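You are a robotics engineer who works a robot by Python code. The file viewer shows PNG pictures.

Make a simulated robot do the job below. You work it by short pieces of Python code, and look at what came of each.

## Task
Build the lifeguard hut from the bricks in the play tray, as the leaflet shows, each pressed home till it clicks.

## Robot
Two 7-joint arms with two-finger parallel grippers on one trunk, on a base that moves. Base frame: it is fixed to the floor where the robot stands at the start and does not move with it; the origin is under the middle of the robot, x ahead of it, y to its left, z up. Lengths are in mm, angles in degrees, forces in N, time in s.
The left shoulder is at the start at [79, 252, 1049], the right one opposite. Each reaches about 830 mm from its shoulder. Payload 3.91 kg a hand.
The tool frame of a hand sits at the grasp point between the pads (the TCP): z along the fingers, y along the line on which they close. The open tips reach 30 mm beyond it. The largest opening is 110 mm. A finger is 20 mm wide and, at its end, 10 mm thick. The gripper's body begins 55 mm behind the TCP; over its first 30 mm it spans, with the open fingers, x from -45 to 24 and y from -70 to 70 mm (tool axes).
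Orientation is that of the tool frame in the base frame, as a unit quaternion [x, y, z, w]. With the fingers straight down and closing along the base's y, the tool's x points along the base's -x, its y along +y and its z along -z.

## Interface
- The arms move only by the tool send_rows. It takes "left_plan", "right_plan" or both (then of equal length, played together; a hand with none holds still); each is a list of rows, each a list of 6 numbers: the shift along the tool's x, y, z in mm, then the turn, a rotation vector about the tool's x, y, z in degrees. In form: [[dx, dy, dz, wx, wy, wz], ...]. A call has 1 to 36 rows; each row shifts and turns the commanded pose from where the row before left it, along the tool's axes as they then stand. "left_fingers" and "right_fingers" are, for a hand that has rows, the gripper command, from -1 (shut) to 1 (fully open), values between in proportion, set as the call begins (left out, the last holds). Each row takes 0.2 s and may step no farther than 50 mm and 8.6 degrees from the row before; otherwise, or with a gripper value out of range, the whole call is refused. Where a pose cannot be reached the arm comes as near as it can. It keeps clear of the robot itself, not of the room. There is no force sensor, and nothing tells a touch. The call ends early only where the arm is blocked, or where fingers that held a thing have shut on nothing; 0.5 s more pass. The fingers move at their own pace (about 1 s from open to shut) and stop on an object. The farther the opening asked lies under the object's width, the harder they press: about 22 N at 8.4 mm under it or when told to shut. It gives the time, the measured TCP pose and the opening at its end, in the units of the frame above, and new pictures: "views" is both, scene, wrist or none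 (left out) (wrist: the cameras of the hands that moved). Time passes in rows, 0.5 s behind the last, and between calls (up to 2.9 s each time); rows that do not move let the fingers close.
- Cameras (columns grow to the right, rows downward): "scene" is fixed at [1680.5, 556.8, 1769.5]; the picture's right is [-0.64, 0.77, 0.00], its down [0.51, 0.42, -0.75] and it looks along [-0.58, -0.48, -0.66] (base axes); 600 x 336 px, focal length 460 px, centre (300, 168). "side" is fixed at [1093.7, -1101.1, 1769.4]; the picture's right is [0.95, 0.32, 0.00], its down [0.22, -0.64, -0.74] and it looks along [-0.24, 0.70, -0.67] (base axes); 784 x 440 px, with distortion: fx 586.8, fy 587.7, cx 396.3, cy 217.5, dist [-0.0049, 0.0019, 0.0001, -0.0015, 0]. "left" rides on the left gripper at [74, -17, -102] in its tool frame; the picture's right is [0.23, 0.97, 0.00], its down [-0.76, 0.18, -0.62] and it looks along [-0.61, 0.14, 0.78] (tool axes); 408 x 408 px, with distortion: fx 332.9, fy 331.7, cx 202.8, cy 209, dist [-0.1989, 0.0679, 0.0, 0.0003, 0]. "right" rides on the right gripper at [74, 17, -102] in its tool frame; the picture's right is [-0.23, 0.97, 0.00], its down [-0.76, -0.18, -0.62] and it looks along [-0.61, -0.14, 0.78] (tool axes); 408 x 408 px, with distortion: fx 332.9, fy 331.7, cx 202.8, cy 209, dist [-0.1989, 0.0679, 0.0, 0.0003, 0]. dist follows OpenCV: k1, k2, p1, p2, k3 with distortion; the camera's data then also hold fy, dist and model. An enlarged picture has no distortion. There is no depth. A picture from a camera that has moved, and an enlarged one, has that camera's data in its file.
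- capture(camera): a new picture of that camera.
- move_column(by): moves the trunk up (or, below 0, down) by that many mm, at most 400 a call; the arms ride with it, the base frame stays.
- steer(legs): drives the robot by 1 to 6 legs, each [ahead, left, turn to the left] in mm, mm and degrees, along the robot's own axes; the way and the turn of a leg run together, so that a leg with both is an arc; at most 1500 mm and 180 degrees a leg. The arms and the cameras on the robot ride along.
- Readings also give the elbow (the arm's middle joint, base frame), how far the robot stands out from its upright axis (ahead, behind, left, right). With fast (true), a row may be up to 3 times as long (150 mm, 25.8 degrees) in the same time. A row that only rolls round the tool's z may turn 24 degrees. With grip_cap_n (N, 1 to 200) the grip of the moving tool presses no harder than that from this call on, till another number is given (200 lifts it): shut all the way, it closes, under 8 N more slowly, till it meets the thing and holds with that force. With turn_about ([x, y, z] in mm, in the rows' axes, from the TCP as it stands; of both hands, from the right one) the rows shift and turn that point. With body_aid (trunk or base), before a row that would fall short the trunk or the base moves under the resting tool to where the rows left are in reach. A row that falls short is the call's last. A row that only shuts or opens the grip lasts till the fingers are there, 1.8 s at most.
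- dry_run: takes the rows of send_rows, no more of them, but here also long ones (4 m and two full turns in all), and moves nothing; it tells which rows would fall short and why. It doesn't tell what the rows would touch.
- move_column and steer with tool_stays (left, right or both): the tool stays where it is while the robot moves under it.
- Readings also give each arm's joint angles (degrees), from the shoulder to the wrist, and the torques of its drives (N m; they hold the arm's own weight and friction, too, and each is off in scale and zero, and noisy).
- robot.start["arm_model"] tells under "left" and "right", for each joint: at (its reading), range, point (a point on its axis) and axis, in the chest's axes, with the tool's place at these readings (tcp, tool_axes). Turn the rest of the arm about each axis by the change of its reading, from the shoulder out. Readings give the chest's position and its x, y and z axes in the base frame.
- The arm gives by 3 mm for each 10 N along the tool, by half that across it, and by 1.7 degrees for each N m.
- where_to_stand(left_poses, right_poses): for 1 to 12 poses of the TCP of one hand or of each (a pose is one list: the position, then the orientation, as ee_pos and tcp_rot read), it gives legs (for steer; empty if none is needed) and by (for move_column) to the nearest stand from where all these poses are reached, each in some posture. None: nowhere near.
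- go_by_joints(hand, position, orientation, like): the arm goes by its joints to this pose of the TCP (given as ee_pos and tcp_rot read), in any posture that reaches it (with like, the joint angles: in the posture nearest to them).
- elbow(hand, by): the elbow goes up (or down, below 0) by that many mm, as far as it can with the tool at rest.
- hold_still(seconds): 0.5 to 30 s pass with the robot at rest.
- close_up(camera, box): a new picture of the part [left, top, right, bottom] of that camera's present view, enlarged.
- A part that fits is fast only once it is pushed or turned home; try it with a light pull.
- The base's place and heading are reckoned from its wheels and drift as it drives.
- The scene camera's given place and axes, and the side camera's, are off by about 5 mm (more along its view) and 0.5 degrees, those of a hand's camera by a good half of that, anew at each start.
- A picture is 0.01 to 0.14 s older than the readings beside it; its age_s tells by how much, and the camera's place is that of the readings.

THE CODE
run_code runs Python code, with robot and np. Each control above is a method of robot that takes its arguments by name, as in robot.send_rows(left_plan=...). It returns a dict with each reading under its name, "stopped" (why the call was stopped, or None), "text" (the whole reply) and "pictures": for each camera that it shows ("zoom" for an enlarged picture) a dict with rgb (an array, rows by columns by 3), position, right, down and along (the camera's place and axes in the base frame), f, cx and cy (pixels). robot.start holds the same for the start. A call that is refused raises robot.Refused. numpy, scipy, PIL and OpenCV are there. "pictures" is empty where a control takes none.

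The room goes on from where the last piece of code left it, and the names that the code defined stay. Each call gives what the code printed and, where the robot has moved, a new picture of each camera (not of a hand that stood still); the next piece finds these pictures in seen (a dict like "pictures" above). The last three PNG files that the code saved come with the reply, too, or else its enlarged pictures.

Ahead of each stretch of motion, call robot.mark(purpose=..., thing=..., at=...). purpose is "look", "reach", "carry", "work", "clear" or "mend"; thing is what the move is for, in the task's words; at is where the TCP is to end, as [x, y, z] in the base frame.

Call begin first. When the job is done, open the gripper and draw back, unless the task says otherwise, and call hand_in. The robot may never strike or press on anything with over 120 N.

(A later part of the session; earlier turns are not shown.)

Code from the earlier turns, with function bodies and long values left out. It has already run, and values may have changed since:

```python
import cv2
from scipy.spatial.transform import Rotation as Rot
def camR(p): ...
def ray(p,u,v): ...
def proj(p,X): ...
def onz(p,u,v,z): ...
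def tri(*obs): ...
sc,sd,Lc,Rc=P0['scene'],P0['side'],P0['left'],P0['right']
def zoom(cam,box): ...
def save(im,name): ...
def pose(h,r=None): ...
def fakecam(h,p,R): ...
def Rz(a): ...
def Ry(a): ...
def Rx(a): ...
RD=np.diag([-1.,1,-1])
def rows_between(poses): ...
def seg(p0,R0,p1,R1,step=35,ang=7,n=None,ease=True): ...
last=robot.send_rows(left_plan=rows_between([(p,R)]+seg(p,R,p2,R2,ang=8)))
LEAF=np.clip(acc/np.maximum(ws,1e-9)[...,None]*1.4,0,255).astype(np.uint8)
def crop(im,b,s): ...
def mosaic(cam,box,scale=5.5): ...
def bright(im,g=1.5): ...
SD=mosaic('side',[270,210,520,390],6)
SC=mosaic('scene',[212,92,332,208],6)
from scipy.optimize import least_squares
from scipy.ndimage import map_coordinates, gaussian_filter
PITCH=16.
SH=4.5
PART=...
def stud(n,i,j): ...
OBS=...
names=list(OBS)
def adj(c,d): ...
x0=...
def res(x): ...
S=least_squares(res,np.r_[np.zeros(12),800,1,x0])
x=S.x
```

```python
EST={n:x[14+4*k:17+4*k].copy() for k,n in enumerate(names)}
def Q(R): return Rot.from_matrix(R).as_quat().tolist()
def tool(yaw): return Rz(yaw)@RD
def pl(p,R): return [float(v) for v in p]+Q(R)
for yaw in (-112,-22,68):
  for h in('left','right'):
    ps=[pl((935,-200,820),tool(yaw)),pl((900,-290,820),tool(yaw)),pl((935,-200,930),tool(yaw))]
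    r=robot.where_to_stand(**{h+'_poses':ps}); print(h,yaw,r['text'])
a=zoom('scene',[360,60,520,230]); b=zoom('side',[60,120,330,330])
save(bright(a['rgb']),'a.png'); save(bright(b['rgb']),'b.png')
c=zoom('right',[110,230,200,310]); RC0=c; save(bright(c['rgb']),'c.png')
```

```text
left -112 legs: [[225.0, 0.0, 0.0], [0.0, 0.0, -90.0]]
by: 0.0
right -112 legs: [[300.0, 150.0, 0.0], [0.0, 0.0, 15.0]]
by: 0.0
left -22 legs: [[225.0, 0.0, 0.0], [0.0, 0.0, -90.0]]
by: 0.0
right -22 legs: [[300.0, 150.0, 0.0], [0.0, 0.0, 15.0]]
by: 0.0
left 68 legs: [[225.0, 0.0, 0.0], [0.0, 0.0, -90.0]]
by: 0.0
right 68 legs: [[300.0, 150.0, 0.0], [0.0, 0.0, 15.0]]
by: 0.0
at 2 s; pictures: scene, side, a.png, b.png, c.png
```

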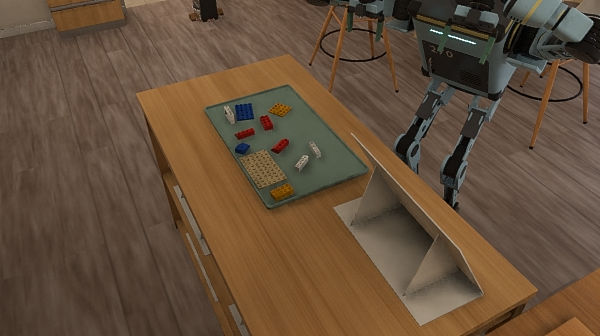

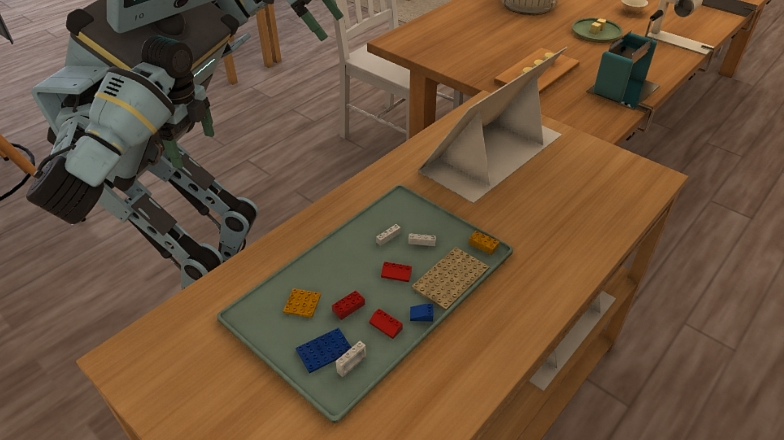

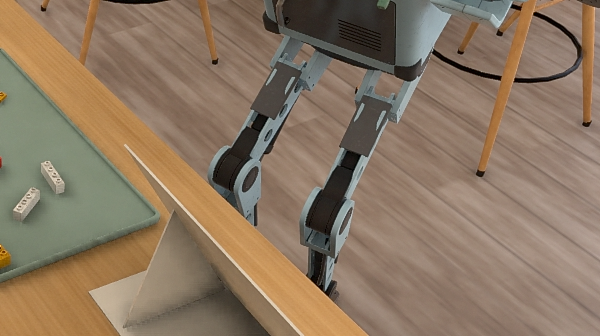

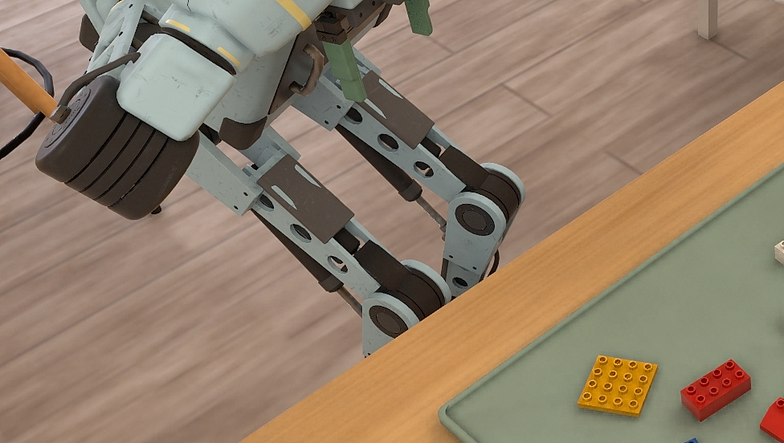

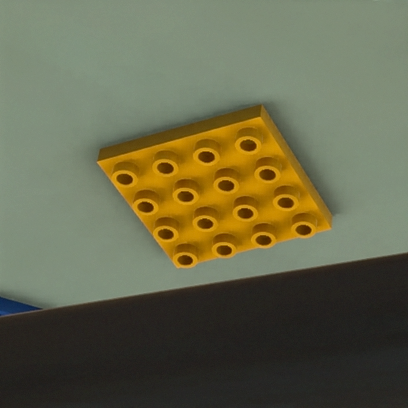

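```python
D_SD=x[:6].copy();D_SC=x[6:12].copy()
a_=adj(a,D_SC);b_=adj(b,D_SD)
print('knees',tri((a_,236,170),(b_,407,297)),tri((a_,330,212),(b_,486,198)))
print('chest low corners',tri((a_,272,25),(b_,250,140)))
sc_=adj(sc,D_SC);sd_=adj(sd,D_SD)
T1=onz(sc_,289,54,778);T2=onz(sc_,537,291,778);print(T1,T2,onz(sd_,78,360,778),onz(sc_,136,93,778),onz(sd_,688,178,778))
e=(T2-T1)/np.linalg.norm(T2-T1); n_=np.array([e[1],-e[0],0]); print(np.degrees(np.arctan2(n_[1],n_[0])),n_@T1,e@T1,e@T2)
for n in names: print(n,round(n_[:2]@EST[n][:2]),round(e[:2]@EST[n][:2]))
print('opl by right cam', [tri((adj(SD,D_SD),*u),(RC0,*v)) for u,v in [((149,482),(248,145)),((278,502),(303,230)),((235,607),(185,260)),((104,584),(125,179))]])
# lower shelves seen by right camera
for uv in [(80,18),(400,75),(38,42),(0,88),(0,103),(330,140)]:
    o,d=ray(Rc,*uv); t=(n_@T1-n_@o)/(n_@d); print(uv,o+t*d)
AM=robot.start['arm_model']
def fk(h,q):
    m=AM[h]; R=np.eye(3);t=np.zeros(3);pts=[];axs=[]
    for k in range(7):
        ax=np.array(m['axis'][k]);ax/=np.linalg.norm(ax);pt=np.array(m['point'][k])
        pts.append(R@pt+t);axs.append(R@ax)
        Rk=Rot.from_rotvec(ax*(q[k]-m['at'][k]),degrees=True).as_matrix()
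        t=t+R@(pt-Rk@pt);R=R@Rk
    return R@np.array(m['tcp'])+t,R@np.array(m['tool_axes']).T,np.array(pts),np.array(axs)
def chest(r=None):
    r=r or last; return np.array(r['chest position']),np.array(r['chest axes']).T
cp,cR=chest(); p,R,pts,axs=fk('left',last['left_joint angles']); print(cp+cR@p,Q(cR@R),pts@cR.T+cp)
p,R,pts,axs=fk('right',last['right_joint angles']); print(cp+cR@p,Q(cR@R),pts@cR.T+cp,axs@cR.T)
for el in (2,20,40,60):
    q=list(last['right_joint angles']);q[3]=el;pts=fk('right',q)[2];print(el,np.linalg.norm(pts[5]-pts[1]))
```

```text
knees (array([ 106.1 , -116.31,  428.96]), [0.4, 0.4]) (array([101.02, 116.54, 425.52]), [0.7, 0.7])
chest low corners (array([ -29.08, -158.48,  730.62]), [4.2, 4.2])
[ 281.25 -676.43  778.  ] [812.62 593.37 778.  ] [ 280.89 -683.72  778.  ] [ 905.24 -938.16  778.  ] [1426.44  313.91  778.  ]
-22.707549127413515 520.5715274668289 -515.4303430407774 861.0702226018722
base 940 134
w1 750 135
w2 821 176
org 934 265
s1 843 61
s2 921 -60
ramp 958 11
red 830 -77
opl 748 -135
deck 870 -185
win 934 -171
opl by right cam [(array([ 617.2 , -393.91,  798.72]), [4.9, 4.9]), (array([ 664.64, -387.47,  799.11]), [4.8, 4.8]), (array([ 670.92, -435.34,  799.31]), [5.0, 5.0]), (array([ 623.66, -441.48,  799.32]), [4.9, 4.9])]
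(80, 18) [ 298.27 -635.77   73.69]
(400, 75) [727.96 391.06 -26.51]
(38, 42) [ 306.17 -616.89  425.15]
(0, 88) [ 331.2  -557.07  708.28]
(0, 103) [ 341.63 -532.13  759.25]
(330, 140) [ 516.06 -115.32  723.38]
[ 479.53  150.14 1161.1 ] [-0.040594961822306784, 0.9496261693579692, 0.013420883158967773, 0.31045461413931097] [[  78.07  181.9  1049.9 ]
 [  78.07  251.9  1049.9 ]
 [ 146.75  310.84 1091.97]
 [ 318.29  424.84 1204.87]
 [ 349.97  339.04 1251.69]
 [ 367.72  140.58 1314.36]
 [ 400.02  143.37 1270.01]]
[ 341.87 -262.85 1047.29] [0.00035501015690884416, 0.9999999344372966, 3.22161787509761e-05, 6.368130613736516e-05] [[  78.07 -182.1  1049.9 ]
 [  78.07 -252.1  1049.9 ]
 [ 128.63 -337.81 1057.13]
 [ 266.25 -524.83 1092.74]
 [ 306.94 -448.57 1148.28]
 [ 341.85 -262.81 1237.3 ]
 [ 341.87 -262.82 1182.3 ]] [[ 0.   -1.    0.  ]
 [ 0.14  0.   -0.99]
 [ 0.51 -0.86  0.07]
 [-0.57 -0.27  0.78]
 [ 0.17  0.89  0.43]
 [-0.98  0.18 -0.  ]
 [ 0.    0.   -1.  ]]
2 640.9184539504917
20 640.6864803280354
40 621.9692738327628
60 584.387999417935
at 2 s; pictures: none, as the robot has not moved
```

```python
RM=mosaic('right',[0,90,408,330],3.5); save(bright(RM['rgb'],2.2),'a.png'); print(RM['rgb'].shape,RM['f'],RM['cx'],RM['cy'])
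p,R=pose('right')
print(p,R,RM['position'],R.T@(RM['position']-p))
for sy in(-1,1):
    print(proj(RM,[p+R@np.array([sx*10,sy*55,30]) for sx in(-1,1)]))
b=zoom('side',[130,70,260,180]); save(bright(b['rgb'],2.2),'b.png')
c=zoom('side',[240,0,370,73]); save(bright(c['rgb'],2.2),'c.png')
```

```text
(935, 1583, 3) 1165.1499999999999 786.763563837536 463.0374546299697
[ 342.2 -261.8 1046.5] [[-1.  0.  0.]
 [ 0.  1.  0.]
 [ 0.  0. -1.]] [ 269.1 -246.1 1149. ] [  73.13   15.55 -102.5 ]
[[433.08 414.34]
 [370.23 293.56]]
[[1236.89  257.81]
 [1238.44  109.29]]
at 2 s; pictures: a.png, b.png, c.png
```

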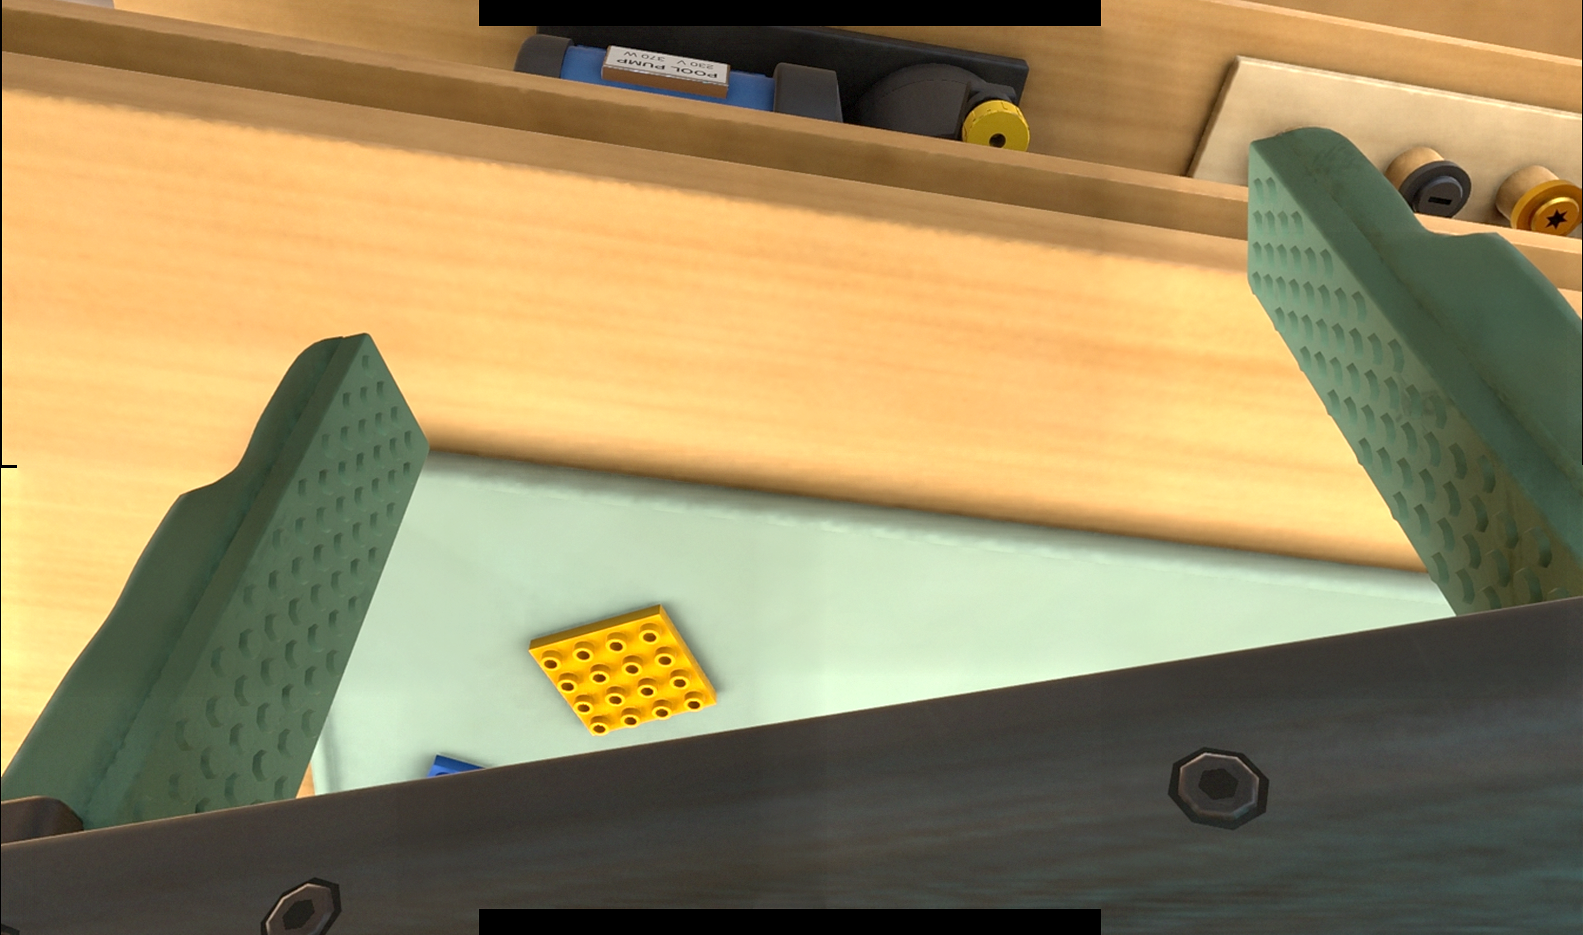

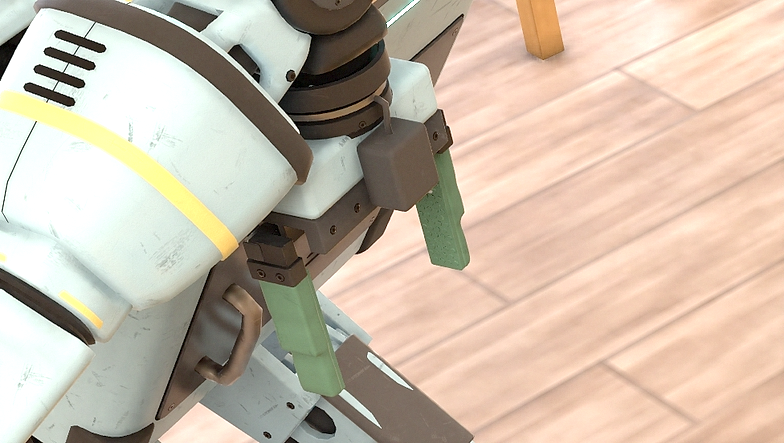

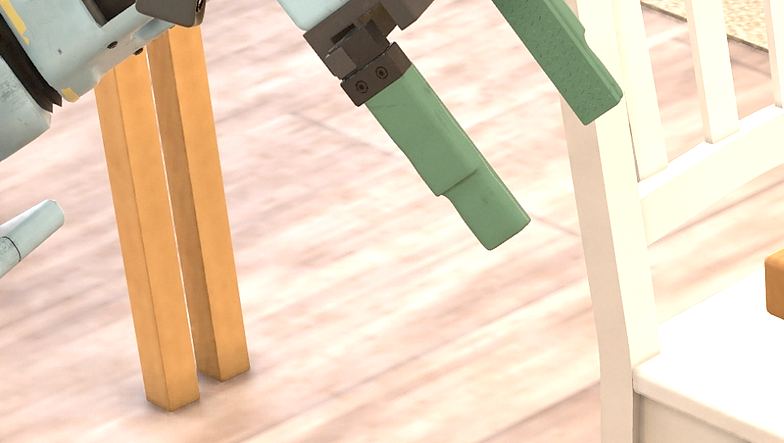

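```python
FT=[zoom('right',[55,160,123,228]),zoom('right',[305,105,373,173])]
FTpose=pose('right')
save(np.hstack([cv2.resize(bright(t['rgb'],2),None,fx=2,fy=2,interpolation=cv2.INTER_CUBIC) for t in FT]),'ft.png')
print(onz(sd_,345,137,0),onz(sd_,368,45,750))
robot.mark(purpose='reach',thing='bricks in the play tray',at=[638,-113,1046])
last=robot.steer(legs=[[296,148,0]])
print(last['text'])
```

```text
[   1.91 1204.55    0.  ] [313.92 805.71 750.  ]
clock: 4.1
left_ee_pos: [782.2, 301.1, 1159.9]
left_tcp_rot: [-0.041, 0.949, 0.014, 0.312]
left_finger_gap: 109.9
left_joint angles: [154.5, 36.2, -76.8, 112.3, -90.4, 103.9, -100.6]
left_joint torques: [12.76, -0.32, 4.0, -2.32, -0.63, -0.23, 0.33]
left_elbow: [620.5, 576.1, 1202.8]
right_ee_pos: [644.9, -110.8, 1046.2]
right_tcp_rot: [-0.001, 1.0, 0.0, 0.001]
right_finger_gap: 109.9
right_joint angles: [131.2, 59.2, -58.5, 130.4, -59.6, 115.2, -100.6]
right_joint torques: [10.11, -1.31, 5.2, -1.52, -0.05, -0.11, 0.02]
right_elbow: [573.4, -377.1, 1091.5]
trunk travel left (down, up): [-311.0, 204.0]
robot x, y, heading: [303.6, 150.7, 0.2]
stands out: [509.0, 315.0, 493.0, 598.0]
chest position: [364.1, 150.9, 1060.8]
chest axes: [[0.839, 0.0018, -0.5442], [-0.0018, 1.0, 0.0005], [0.5442, 0.0006, 0.839]]
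at 4 s; pictures: scene, right, left, side, ft.png
```

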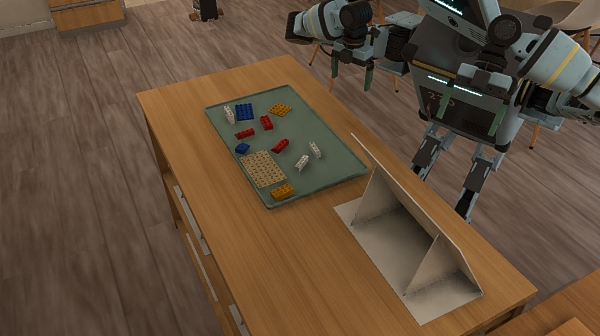

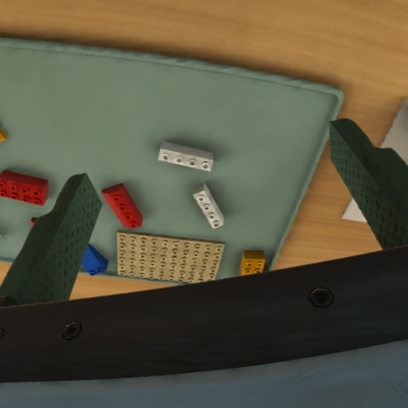

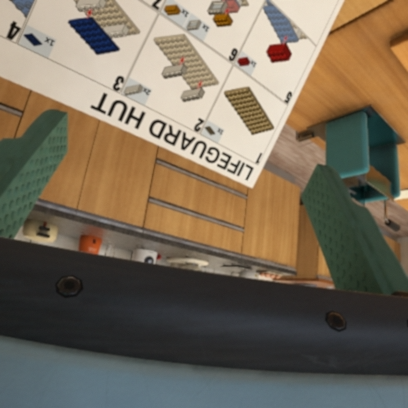

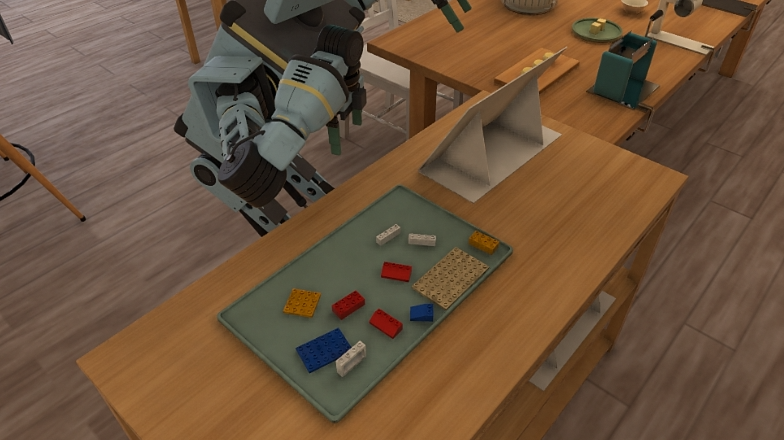

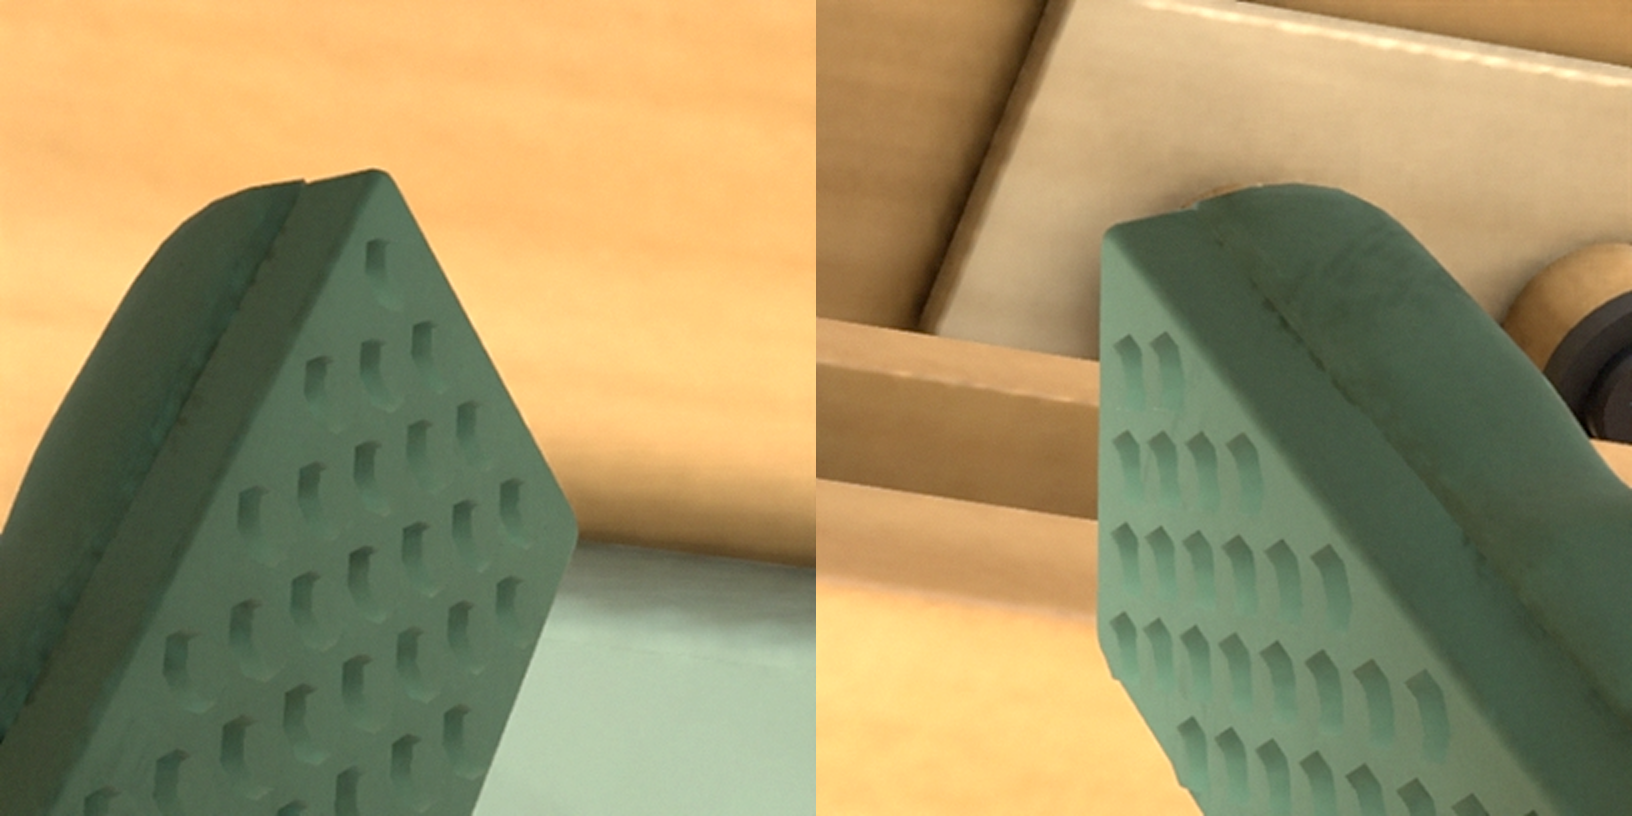

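```python
import time
lib=r'''
DIM=dict(P=16.,rin=3.0,rout=4.75,sh=4.3,gap=0.15,hb=19.2,hp=6.4,lip=6.0)
def ph(n,D):
    h=PART[n][2]; return D['hp'] if h<7 else D['hb']*round(h/19.2)
def studs(n,D=None):
    D=D or DIM; ni,nj,_,cols=PART[n]
    return np.array([[(i-(ni-1)/2)*D['P'],(j-(nj-1)/2)*D['P'],ph(n,D)] for i in (cols or range(ni)) for j in range(nj)])
def profile(n,D):
    ni,nj,_,cols=PART[n]; a=ni*D['P']/2-D['gap']; b=nj*D['P']/2-D['gap']; h=ph(n,D)
    if cols: return [(-a,0),(a,0),(a,D['lip']),(-ni*D['P']/2+D['P'],h),(-a,h)],b
    return [(-a,0),(a,0),(a,h),(-a,h)],b
NOM=dict(DIM)
def model(n,D=None):
    D=D or DIM; X=[];T=[];K=[]
    th=(np.arange(12)+.5)*np.pi/6; c=np.stack([np.cos(th),np.sin(th),0*th],1); t=np.stack([-np.sin(th),np.cos(th),0*th],1)
    s=studs(n,D)+[0,0,D['sh']]
    for k,r in ((0,D['rin']),(1,D['rout'])):
        X.append((s[:,None]+r*c).reshape(-1,3));T.append(np.tile(t,(len(s),1)));K.append(np.full(12*len(s),k))
    pr,b=profile(n,D); pn,bn=profile(n,NOM)
    def edge(A,B,L,k):
        A=np.array(A,float);B=np.array(B,float); m=max(2,int(L/2.5)); u=(np.arange(m)+.8)/(m+.6)
        X.append(A+u[:,None]*(B-A));T.append(np.tile((B-A)/np.linalg.norm(B-A),(m,1)));K.append(np.full(m,k))
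    for i,(x_,z_) in enumerate(pr):
        x2,z2=pr[(i+1)%len(pr)]; L=np.hypot(*(np.array(pn[i])-pn[(i+1)%len(pr)]))
        edge((x_,-b,z_),(x_,b,z_),2*bn,3 if z_==0 else 2)
        for y_ in(-b,b): edge((x_,y_,z_),(x2,y_,z2),L,3 if z_==0 and z2==0 else 2)
    return np.vstack(X),np.vstack(T),np.concatenate(K)
def halfspaces(n):
    pr,b=profile(n,DIM); A=[[0,1,0],[0,-1,0]];d=[b,b]
    for i,(x_,z_) in enumerate(pr):
        x2,z2=pr[(i+1)%len(pr)]; v=np.array([z2-z_,0,-(x2-x_)],float);v/=np.linalg.norm(v);A.append(v);d.append(v@[x_,0,z_])
    return np.array(A,float),np.array(d)
def boxhs(lo,hi): return np.vstack([np.eye(3),-np.eye(3)]),np.r_[hi,-np.array(lo,float)]
def hit(X,V,A,d):
    den=V@A.T; num=d-X@A.T; den=np.where(abs(den)<1e-9,1e-9,den); t=num/den
    t0=np.max(np.where(den<0,t,-1e9),1); t1=np.min(np.where(den>0,t,1e9),1)
    return (t1>np.maximum(t0,0))&(t0<1)
def handboxes(gap,own):
    g=gap/2;m=0.7 if own else 1.5
    B=[((-10-m,g-m,-55),(10+m,g+10+m,30+m)),((-10-m,-g-10-m,-55),(10+m,-g+m,30+m)),((-11-m,g,-55),(11+m,g+16+m,6)),((-11-m,-g-16-m,-55),(11+m,-g,6))]
    B+=[((-45,-70,-85),(25,70,-54))]
    if not own: B+=[((-60,-70,-230),(45,70,-84)),((40,-20,-130),(105,50,-80))]
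    return B
def visible(Xw,o,world,hand=None,own=False):
    vis=np.ones(len(Xw),bool); V=o-Xw
    for n,(p,R) in world.items():
        Xl=(Xw-p)@R; Vl=V@R; pr,b=profile(n,DIM); h=ph(n,DIM)
        idx=np.where(hit(Xl,Vl,*boxhs((pr[0][0]-1,-b-1,-1),(-pr[0][0]+1,b+1,h+6))))[0]
        if not len(idx): continue
        Xl=Xl[idx];Vl=Vl[idx]
        A,d=halfspaces(n); bad=hit(Xl,Vl,A,d-0.05)
        s=studs(n); ta=np.maximum((h-Xl[:,2])/Vl[:,2],0); tb=(h+DIM['sh']-0.02-Xl[:,2])/Vl[:,2]
        rel=s[None,:,:2]-Xl[:,None,:2]; tt=(rel*Vl[:,None,:2]).sum(2)/(Vl[:,:2]**2).sum(1)[:,None]
        tt=np.minimum(np.maximum(tt,ta[:,None]),tb[:,None]); dist=np.linalg.norm(rel-tt[...,None]*Vl[:,None,:2],axis=2)
        bad|=(tb>ta)&(dist<DIM['rout']+.4).any(1); vis[idx[bad]]=False
    if hand is not None:
        p,R,gap=hand; Xl=(Xw-p)@R; Vl=V@R
        for lo,hi in handboxes(gap,own): vis&=~hit(Xl,Vl,*boxhs(lo,hi))
    return vis
def pj(im,cp,X):
    c=(X-cp[0])@cp[1]; return np.stack([im['f']*c[:,0]/c[:,2]+im['cx'],im['f']*c[:,1]/c[:,2]+im['cy']],1)
def assoc(im,cp,n,world,hand,rmm,own=False,kinds=(0,1,2,3)):
    if 'g' not in im: im['g']=[gaussian_filter(np.log(im['rgb'][...,c].astype(np.float32)+20),0.7) for c in range(3)]; im['ok']=cv2.erode((im['rgb'].max(2)>0).astype(np.uint8),np.ones((9,9),np.uint8))
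    X,T,K=model(n); p,R=world[n]; Xw=X@R.T+p
    uv=pj(im,cp,Xw); H_,W_=im['rgb'].shape[:2]; dep=(Xw-cp[0])@cp[1][:,2]
    s=im['f']/np.median(dep); r=max(2.,rmm*s)
    ok=(dep>30)&(uv[:,0]>r+2)&(uv[:,1]>r+2)&(uv[:,0]<W_-r-3)&(uv[:,1]<H_-r-3)&np.isin(K,kinds)
    idx=np.where(ok)[0]
    if len(idx)<5: return None
    idx=idx[im['ok'][uv[idx,1].astype(int),uv[idx,0].astype(int)]>0]
    idx=idx[visible(Xw[idx],cp[0],world,hand,own)]
    if len(idx)<5: return None
    uv=uv[idx]; t=pj(im,cp,Xw[idx]+0.01*T[idx]@R.T)-uv; t/=np.linalg.norm(t,axis=1)[:,None]; nr=np.stack([-t[:,1],t[:,0]],1)
    off=np.arange(-r-1,r+1.01,.5); P=uv[:,None]+off[None,:,None]*nr[:,None]
    pr=np.stack([map_coordinates(g,[P[...,1],P[...,0]],order=1) for g in im['g']],-1)
    g=pr[:,2:]-pr[:,:-2]; off=off[1:-1]; mag=np.linalg.norm(g,axis=2)
    k0=K[idx]==0; mag[k0]*=(g[k0].sum(2)>0)
    j=np.argmax(mag*np.exp(-.5*(off/(r*.9))**2),1); a=np.arange(len(j)); jj=np.clip(j,1,len(off)-2)
    m0,m1,m2=mag[a,jj-1],mag[a,jj],mag[a,jj+1]; dd=np.clip(.5*(m0-m2)/np.minimum(m0-2*m1+m2,-1e-6),-1,1)
    o=off[jj]+.5*dd; good=(j==jj)&(m1>0.035)
    w=np.clip(m1/0.12,0.25,1)*np.array([1,.6,1,.5])[K[idx]]
    return dict(n=n,idx=idx[good],q=(uv+o[:,None]*nr)[good],nr=nr[good],w=w[good],o=o[good],s=s,K=K[idx][good],nvis=len(idx))
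def dpose(P,d): return (P[0]+d[:3],Rot.from_rotvec(d[3:6],degrees=True).as_matrix()@P[1])
def mul(A,B): return (A[0]+A[1]@B[0],A[1]@B[1])
def inv(A): return (-A[1].T@A[0],A[1].T)
def cpose(im): return (np.array(im['position'],float),camR(im))
def show(P): return np.r_[P[0],Rot.from_matrix(P[1]).as_euler('xyz',degrees=True)].round(2)
def overlay(im,cp,world,hand=None,own=False,ns=None,scale=1,g=1.6,box=None):
    out=bright(im['rgb'],g); out=cv2.resize(out,None,fx=scale,fy=scale,interpolation=cv2.INTER_CUBIC)
    for n in (ns or world):
        X,T,K=model(n); Xw=X@world[n][1].T+world[n][0]; v=visible(Xw,cp[0],world,hand,own)&((Xw-cp[0])@cp[1][:,2]>20)
        for u in (pj(im,cp,Xw[v])+.5)*scale-.5: cv2.circle(out,(int(round(u[0]*16)),int(round(u[1]*16))),14,(0,255,255),-1,cv2.LINE_AA,4)
    if box is not None: out=out[int(box[1]*scale):int(box[3]*scale),int(box[0]*scale):int(box[2]*scale)]
    return out
'''
exec(lib)
# hand-eye from fingertip corners
mount=mul(inv(FTpose),cpose(FT[0]))
obs=[(0,(10,-54.95,30),(385.5/2-.25,166/2-.25)),(0,(-10,-54.95,30),(581/2-.25,530/2-.25)),(1,(10,54.95,30),((1102.5-816)/2-.25,227/2-.25)),(1,(-10,54.95,30),((1097-816)/2-.25,643/2-.25))]
def ftres(HE):
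    return np.concatenate([pj(FT[k],HE,np.array([X],float))[0]-.5-uv for k,X,uv in obs])
S=least_squares(lambda d:np.r_[ftres(dpose(mount,d))/1.5,d/[3,3,3,.3,.3,.3]],np.zeros(6)); print(S.x,S.fun)
HE=dpose(mount,S.x); print(show(mount),show(HE))
t=time.time(); RM1=mosaic('right',[0,125,280,290],5); print(time.time()-t,RM1['rgb'].shape)
V1=dict(im=RM1,tcp=pose('right'),gap=last['right_finger_gap'])
print(show(mul(inv(V1['tcp']),cpose(RM1))))
WORLD={n:(np.array([EST[n][0],EST[n][1],779.7]),Rz(EST[n][2])) for n in names}
CSD=cpose(adj(SD,D_SD));CSC=cpose(adj(SC,D_SC))
save(overlay(RM1,mul(V1['tcp'],HE),WORLD,(*V1['tcp'],110),True),'a.png')
save(overlay(SD,CSD,WORLD),'b.png')
```

```text
[ 2.99 -0.65  5.13 -0.46 -0.48  0.29] [-1.12 -2.32  2.23  1.85 -0.41 -3.09 -0.56  3.94  1.   -0.22  1.71 -1.54 -1.6   0.95]
[  73.13   15.55 -102.5   -38.56   -0.08  103.03] [ 76.12  14.9  -97.37 -38.92   0.48 103.31]
6.454169273376465 (906, 1505, 3)
[  73.66   18.15 -103.35  -38.5    -0.05  103.21]
at 4 s; pictures: a.png, b.png
```

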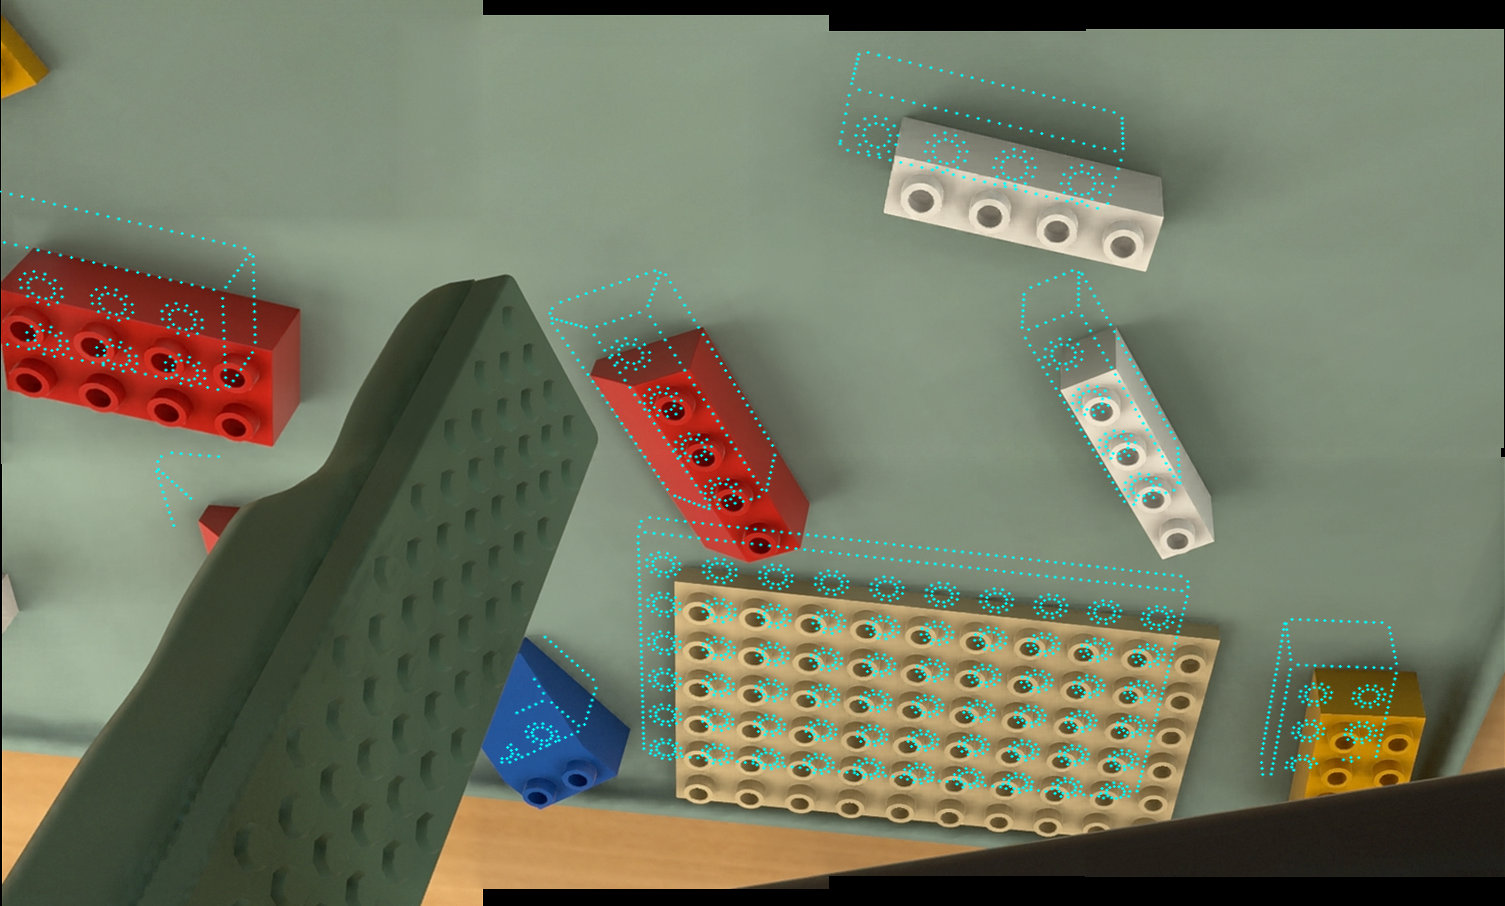

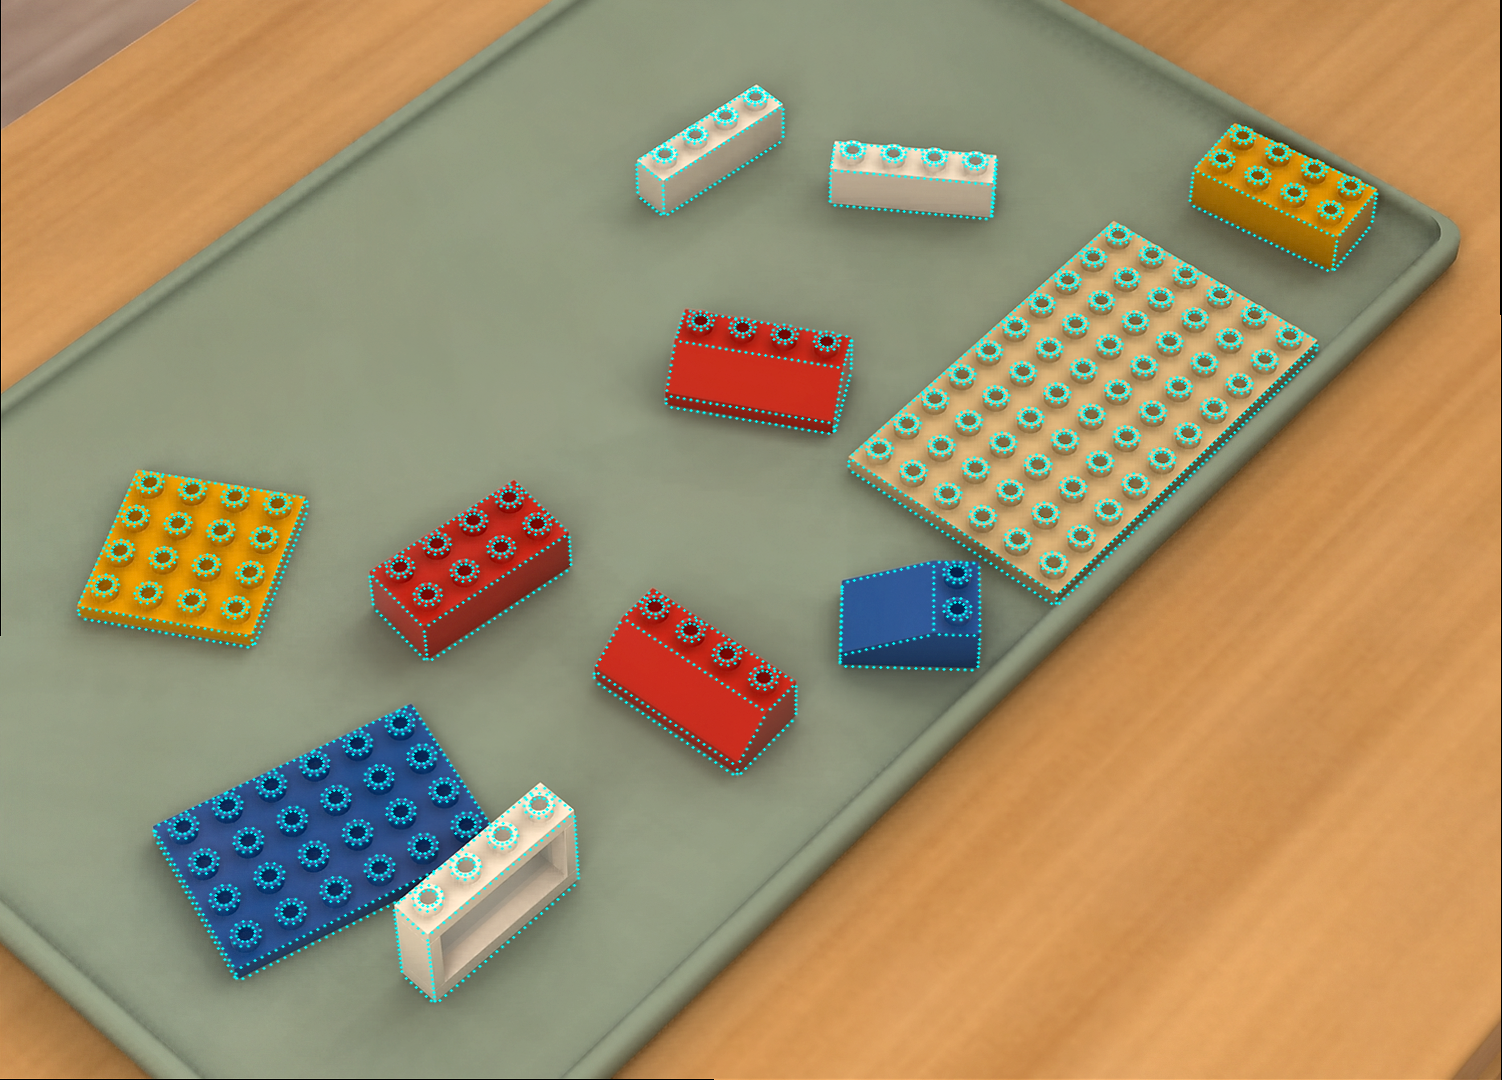

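```python
def pnp(im,cp,pts):
    X=np.array([WORLD[n][0]+WORLD[n][1]@stud(n,*ij) for n,ij,_ in pts]); uv=np.array([u for _,_,u in pts],float)
    S=least_squares(lambda d:np.r_[(pj(im,dpose(cp,d),X)-uv).ravel(),d/[20,20,20,1,1,1]],np.zeros(6)); print('pnp',S.x,np.std(S.fun)); return dpose(cp,S.x)
C1=pnp(RM1,mul(V1['tcp'],HE),[('w1',(0,0),(921,197)),('w1',(0,3),(1123,243)),('w2',(0,0),(1101,408)),('w2',(0,3),(1177,541)),('s1',(0,0),(673,409)),('s1',(0,3),(759,544)),('base',(9,0),(698,612)),('base',(0,0),(1190,664)),('base',(9,5),(698,793)),('red',(0,3),(232,377)),('red',(1,0),(29,382))])
lib2=r'''
def bundle(views,world,free,dims=(),radii=(1.2,.8,.5,.5),use=None,verbose=True,ties=None):
    # views: dicts im, cp, free(bool), hand, own ; free: {part: list of dof}; ties: {part:(parent,relpose)}
    ties=ties or {}
    for rmm in radii:
        for n,(pa,rel) in ties.items(): world[n]=mul(world[pa],rel)
        As=[[a for a in (assoc(v['im'],v['cp'],n,world,v.get('hand'),rmm,v.get('own',False)) for n in (v.get('use') or use or world)) if a and len(a['idx'])>4] for v in views]
        M0={n:model(n)[0] for n in world}
        def unpack(x):
            k=0;cps=[]
            for v in views:
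                if v.get('free'): cps.append(dpose(v['cp'],x[k:k+6]));k+=6
                else: cps.append(v['cp'])
            w=dict(world)
            for n,df in free.items():
                d=np.zeros(6);d[list(df)]=x[k:k+len(df)];k+=len(df);w[n]=dpose(world[n],d)
            for n,(pa,rel) in ties.items(): w[n]=mul(w[pa],rel)
            D=dict(DIM)
            for q in dims: D[q]+=x[k];k+=1
            return cps,w,D
        def f(x,split=False):
            cps,w,D=unpack(x); M={n:model(n,D)[0] for n in world} if dims else M0; r=[];info=[]
            for vi,(v,cp,A) in enumerate(zip(views,cps,As)):
                for a in A:
                    p,R=w[a['n']]; e=((pj(v['im'],cp,M[a['n']][a['idx']]@R.T+p)-a['q'])*a['nr']).sum(1)
                    r.append(e*a['w']/np.hypot(.3,.03*a['s'])); info.append((vi,a['n'],len(e),a['nvis'],float(np.median(abs(e))/a['s'])))
            if split: return info
            return np.concatenate(r+[x/5])
        N=6*sum(bool(v.get('free')) for v in views)+sum(len(d) for d in free.values())+len(dims)
        S=least_squares(f,np.zeros(N),loss='soft_l1' if rmm>0.9 else 'cauchy',f_scale=1.2,x_scale='jac',max_nfev=60)
        cps,w,D=unpack(S.x); info=f(S.x,True)
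        for v,cp in zip(views,cps): v['cp']=cp
        world.update(w); DIM.update(D)
    if verbose:
        for vi in range(len(views)): print(' view',vi,' '.join('%s:%d/%d,%.2f'%i[1:] for i in info if i[0]==vi))
    return np.sqrt(np.diag(np.linalg.pinv(S.jac.T@S.jac)))
'''
exec(lib2)
views=[dict(im=SD,cp=CSD,free=True),dict(im=SC,cp=CSC,free=True),dict(im=RM1,cp=C1,free=True,own=True,hand=(*mul(C1,inv(HE)),110))]
t=time.time()
sig=bundle(views,WORLD,{n:(0,1,5) for n in names if n!='base'},dims=('rin','rout','sh','gap','hb','hp','lip'),radii=(1,.8,.6,.6,.5))
print(time.time()-t,DIM,sig[-7:],sig[:18])
for n in names: print(n,show(WORLD[n]))
print(show(views[0]['cp']),show(cpose(SD)));print(show(views[1]['cp']),show(cpose(SC)))
print(show(mul(views[2]['cp'],inv(HE))),show(V1['tcp']))
save(overlay(RM1,views[2]['cp'],WORLD,views[2]['hand'],True,scale=1.6,box=(550,90,1450,860),g=1.3),'a.png')
```

```text
pnp [-12.08  -6.64  -2.32   0.11   0.57  -0.02] 0.9280679173184464
 view 0 base:1679/1737,0.05 w1:189/201,0.03 w2:191/198,0.07 org:314/314,0.07 s1:230/237,0.08 s2:245/247,0.08 ramp:150/162,0.04 red:314/318,0.05 opl:528/532,0.06 deck:738/738,0.04 win:227/234,0.07
 view 1 base:1591/1728,0.10 w1:201/206,0.13 w2:192/206,0.13 org:310/314,0.15 s1:240/245,0.12 s2:220/222,0.17 ramp:150/162,0.09 red:312/317,0.16 opl:516/518,0.19 deck:720/755,0.20 win:221/230,0.20
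 view 2 base:1616/1670,0.04 w1:198/210,0.05 w2:202/207,0.04 org:191/213,0.07 s1:248/250,0.06 ramp:106/119,0.07 red:298/298,0.06 opl:14/14,0.17 win:9/9,0.06
12.72568655014038 {'P': 16.0, 'rin': np.float64(2.8652263355093783), 'rout': np.float64(4.621954156114754), 'sh': np.float64(4.229147887679878), 'gap': np.float64(0.25222086980445535), 'hb': np.float64(18.821733362283975), 'hp': np.float64(5.995503673884757), 'lip': np.float64(6.586277006388479)} [0.   0.   0.01 0.   0.02 0.02 0.03] [0.19 0.13 0.2  0.01 0.01 0.01 0.18 0.16 0.26 0.01 0.01 0.01 0.06 0.08 0.07 0.01 0.01 0.01]
base [ 919.08 -239.83  779.7     0.      0.   -112.17]
w1 [ 744.95 -164.49  779.7     0.      0.    -28.18]
w2 [ 825.48 -154.7   779.7     0.      0.    -78.26]
org [ 964.46 -116.94  779.7     0.      0.   -106.69]
s1 [ 801.16 -269.52  779.7     0.      0.    -84.07]
s2 [ 826.98 -410.21  779.7     0.      0.   -109.79]
ramp [ 887.74 -358.97  779.7     0.      0.   -162.85]
red [ 736.36 -390.4   779.7     0.      0.    -30.35]
opl [ 638.93 -412.43  779.7     0.      0.    -82.58]
deck [ 732.27 -505.57  779.7     0.      0.   -129.68]
win [ 795.45 -517.    779.7     0.      0.    -24.23]
[ 1091.25 -1098.79  1760.32  -132.59     0.17    19.11] [ 1093.7  -1101.1   1769.4   -132.39    -0.      18.87]
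[1679.83  550.42 1767.07 -132.01    0.26  129.58] [1680.5   556.8  1769.5  -131.21   -0.    129.52]
[ 632.53 -116.64 1040.3  -179.96   -0.33 -179.97] [ 644.9  -110.8  1046.2  -180.      0.11 -179.89]
at 4 s; pictures: a.png
```

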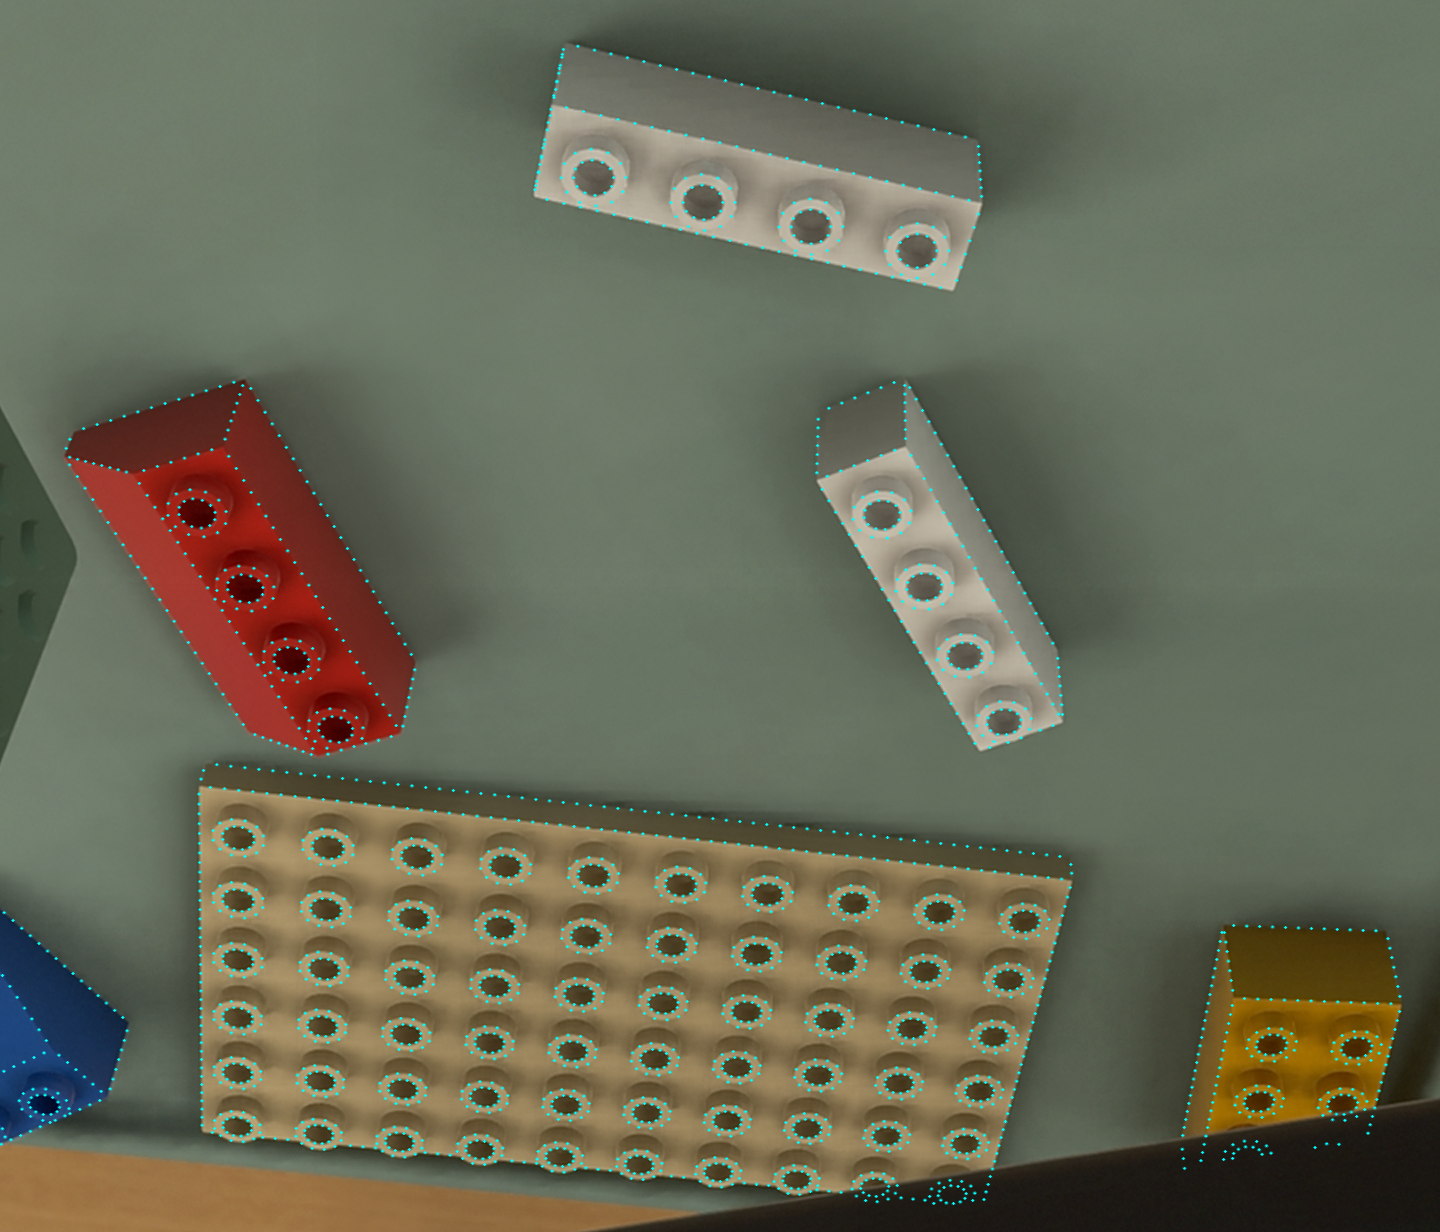

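```python
lib=lib.replace("DIM=dict(P=16.,rin=3.0,rout=4.75,sh=4.3,gap=0.15,hb=19.2,hp=6.4,lip=6.0)","DIM=dict(P=16.,rin=2.865,rout=4.62,sh=4.23,gap=0.25,hb=19.2,hp=6.4,lip=7.0,z0=0.4)")
lib=lib.replace("[(-a,0),(a,0),","[(-a,D['z0']),(a,D['z0']),").replace("3 if z_==0 else 2","3 if z_<2 else 2").replace("3 if z_==0 and z2==0 else 2","3 if z_<2 and z2<2 else 2")
exec(lib)
for n in names: WORLD[n]=(WORLD[n][0]-[0,0,.4],WORLD[n][1])
sig=bundle(views,WORLD,{n:(0,1,5) for n in names if n!='base'},dims=('rin','rout','sh','gap','hb','z0','lip'),radii=(1,.8,.6,.6,.5))
print({k:round(float(v),3) for k,v in DIM.items()})
sh_=V1['tcp'][0]-mul(views[2]['cp'],inv(HE))[0]; print(sh_)
for n in names: WORLD[n]=(WORLD[n][0]+sh_,WORLD[n][1]); print(n,show(WORLD[n]))
for v in views: v['cp']=(v['cp'][0]+sh_,v['cp'][1]); print(show(v['cp']))
CSD,CSC=views[0]['cp'],views[1]['cp']; print(show(mul(views[2]['cp'],inv(HE))))
Z0=WORLD['base'][0][2]
def ortho(im,cp,z,x0=560,x1=1080,y0=-660,y1=40,s=2):
    xs,ys=np.meshgrid(np.arange(y1,y0,-1/s),np.arange(x1,x0,-1/s)); X=np.stack([ys,xs,0*xs+z],-1).reshape(-1,3)
    uv=pj(im,cp,X).reshape(xs.shape+(2,)).astype(np.float32); return cv2.remap(bright(im['rgb']),uv[...,0],uv[...,1],cv2.INTER_LINEAR)
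O=ortho(SD,CSD,Z0+10)
def opx(X): return np.stack([(40-X[:,1])*2,(1080-X[:,0])*2],1).round().astype(np.int32)
GR={'w1':(0,0,78),'w2':(0,0,78),'deck':(90,0,108),'ramp':(0,-6,44),'red':(0,0,78),'win':(0,0,78),'org':(0,0,76),'opl':(0,0,78),'s1':(0,-4,73),'s2':(0,-4,76)}
for n in names:
    p,R=WORLD[n]; a_,b_=PART[n][0]*8,PART[n][1]*8
    cv2.polylines(O,[opx(np.array([[-a_,-b_,0],[a_,-b_,0],[a_,b_,0],[-a_,b_,0]])@R.T+p)],True,(0,0,0),1)
    dy,dx,op=GR[n]
    for s_ in(-1,1):
        F=(np.array([[-10,s_*op/2,0],[10,s_*op/2,0],[10,s_*(op/2+10),0],[-10,s_*(op/2+10),0]])@Rz(dy).T+[dx,0,0])@R.T+p
        cv2.polylines(O,[opx(F)],True,(255,0,255),2)
save(O,'o.png')
```

```text
view 0 base:1681/1737,0.05 w1:189/201,0.04 w2:191/198,0.08 org:314/314,0.06 s1:228/235,0.08 s2:243/245,0.08 ramp:150/162,0.05 red:314/318,0.05 opl:528/532,0.06 deck:738/738,0.05 win:228/234,0.05
 view 1 base:1590/1728,0.10 w1:201/206,0.13 w2:192/206,0.14 org:310/314,0.13 s1:238/243,0.11 s2:219/220,0.16 ramp:150/162,0.08 red:310/317,0.16 opl:516/518,0.19 deck:722/755,0.21 win:217/230,0.17
 view 2 base:1616/1671,0.04 w1:198/210,0.06 w2:202/207,0.05 org:191/215,0.07 s1:246/248,0.06 ramp:105/119,0.06 red:298/298,0.06 opl:14/14,0.17 win:9/9,0.06
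{'P': 16.0, 'rin': 2.865, 'rout': 4.622, 'sh': 4.238, 'gap': 0.249, 'hb': 19.208, 'hp': 6.4, 'lip': 7.003, 'z0': 0.458}
[12.4   5.81  5.93]
base [ 931.47 -234.02  785.23    0.      0.   -112.17]
w1 [ 757.35 -158.67  785.23    0.      0.    -28.18]
w2 [ 837.88 -148.88  785.23    0.      0.    -78.26]
org [ 976.86 -111.12  785.23    0.      0.   -106.68]
s1 [ 813.56 -263.7   785.23    0.      0.    -84.08]
s2 [ 839.37 -404.39  785.23    0.      0.   -109.79]
ramp [ 900.14 -353.16  785.23    0.      0.   -162.86]
red [ 748.75 -384.59  785.23    0.      0.    -30.35]
opl [ 651.33 -406.62  785.23    0.      0.    -82.58]
deck [ 744.66 -499.75  785.23    0.      0.   -129.68]
win [ 807.94 -511.35  785.23    0.      0.    -24.2 ]
[ 1103.58 -1092.86  1766.39  -132.6      0.17    19.11]
[1692.14  556.42 1773.14 -132.01    0.27  129.58]
[ 569.32  -95.86 1143.99  141.39   -0.36   76.71]
[ 644.9  -110.8  1046.2  -179.96   -0.33 -179.97]
Traceback (most recent call last):
  File "code16", line 22, in <module>
    dy,dx,op=GR[n]
             ~~^^^
KeyError: 'base'
at 4 s; pictures: none, as the robot has not moved
```

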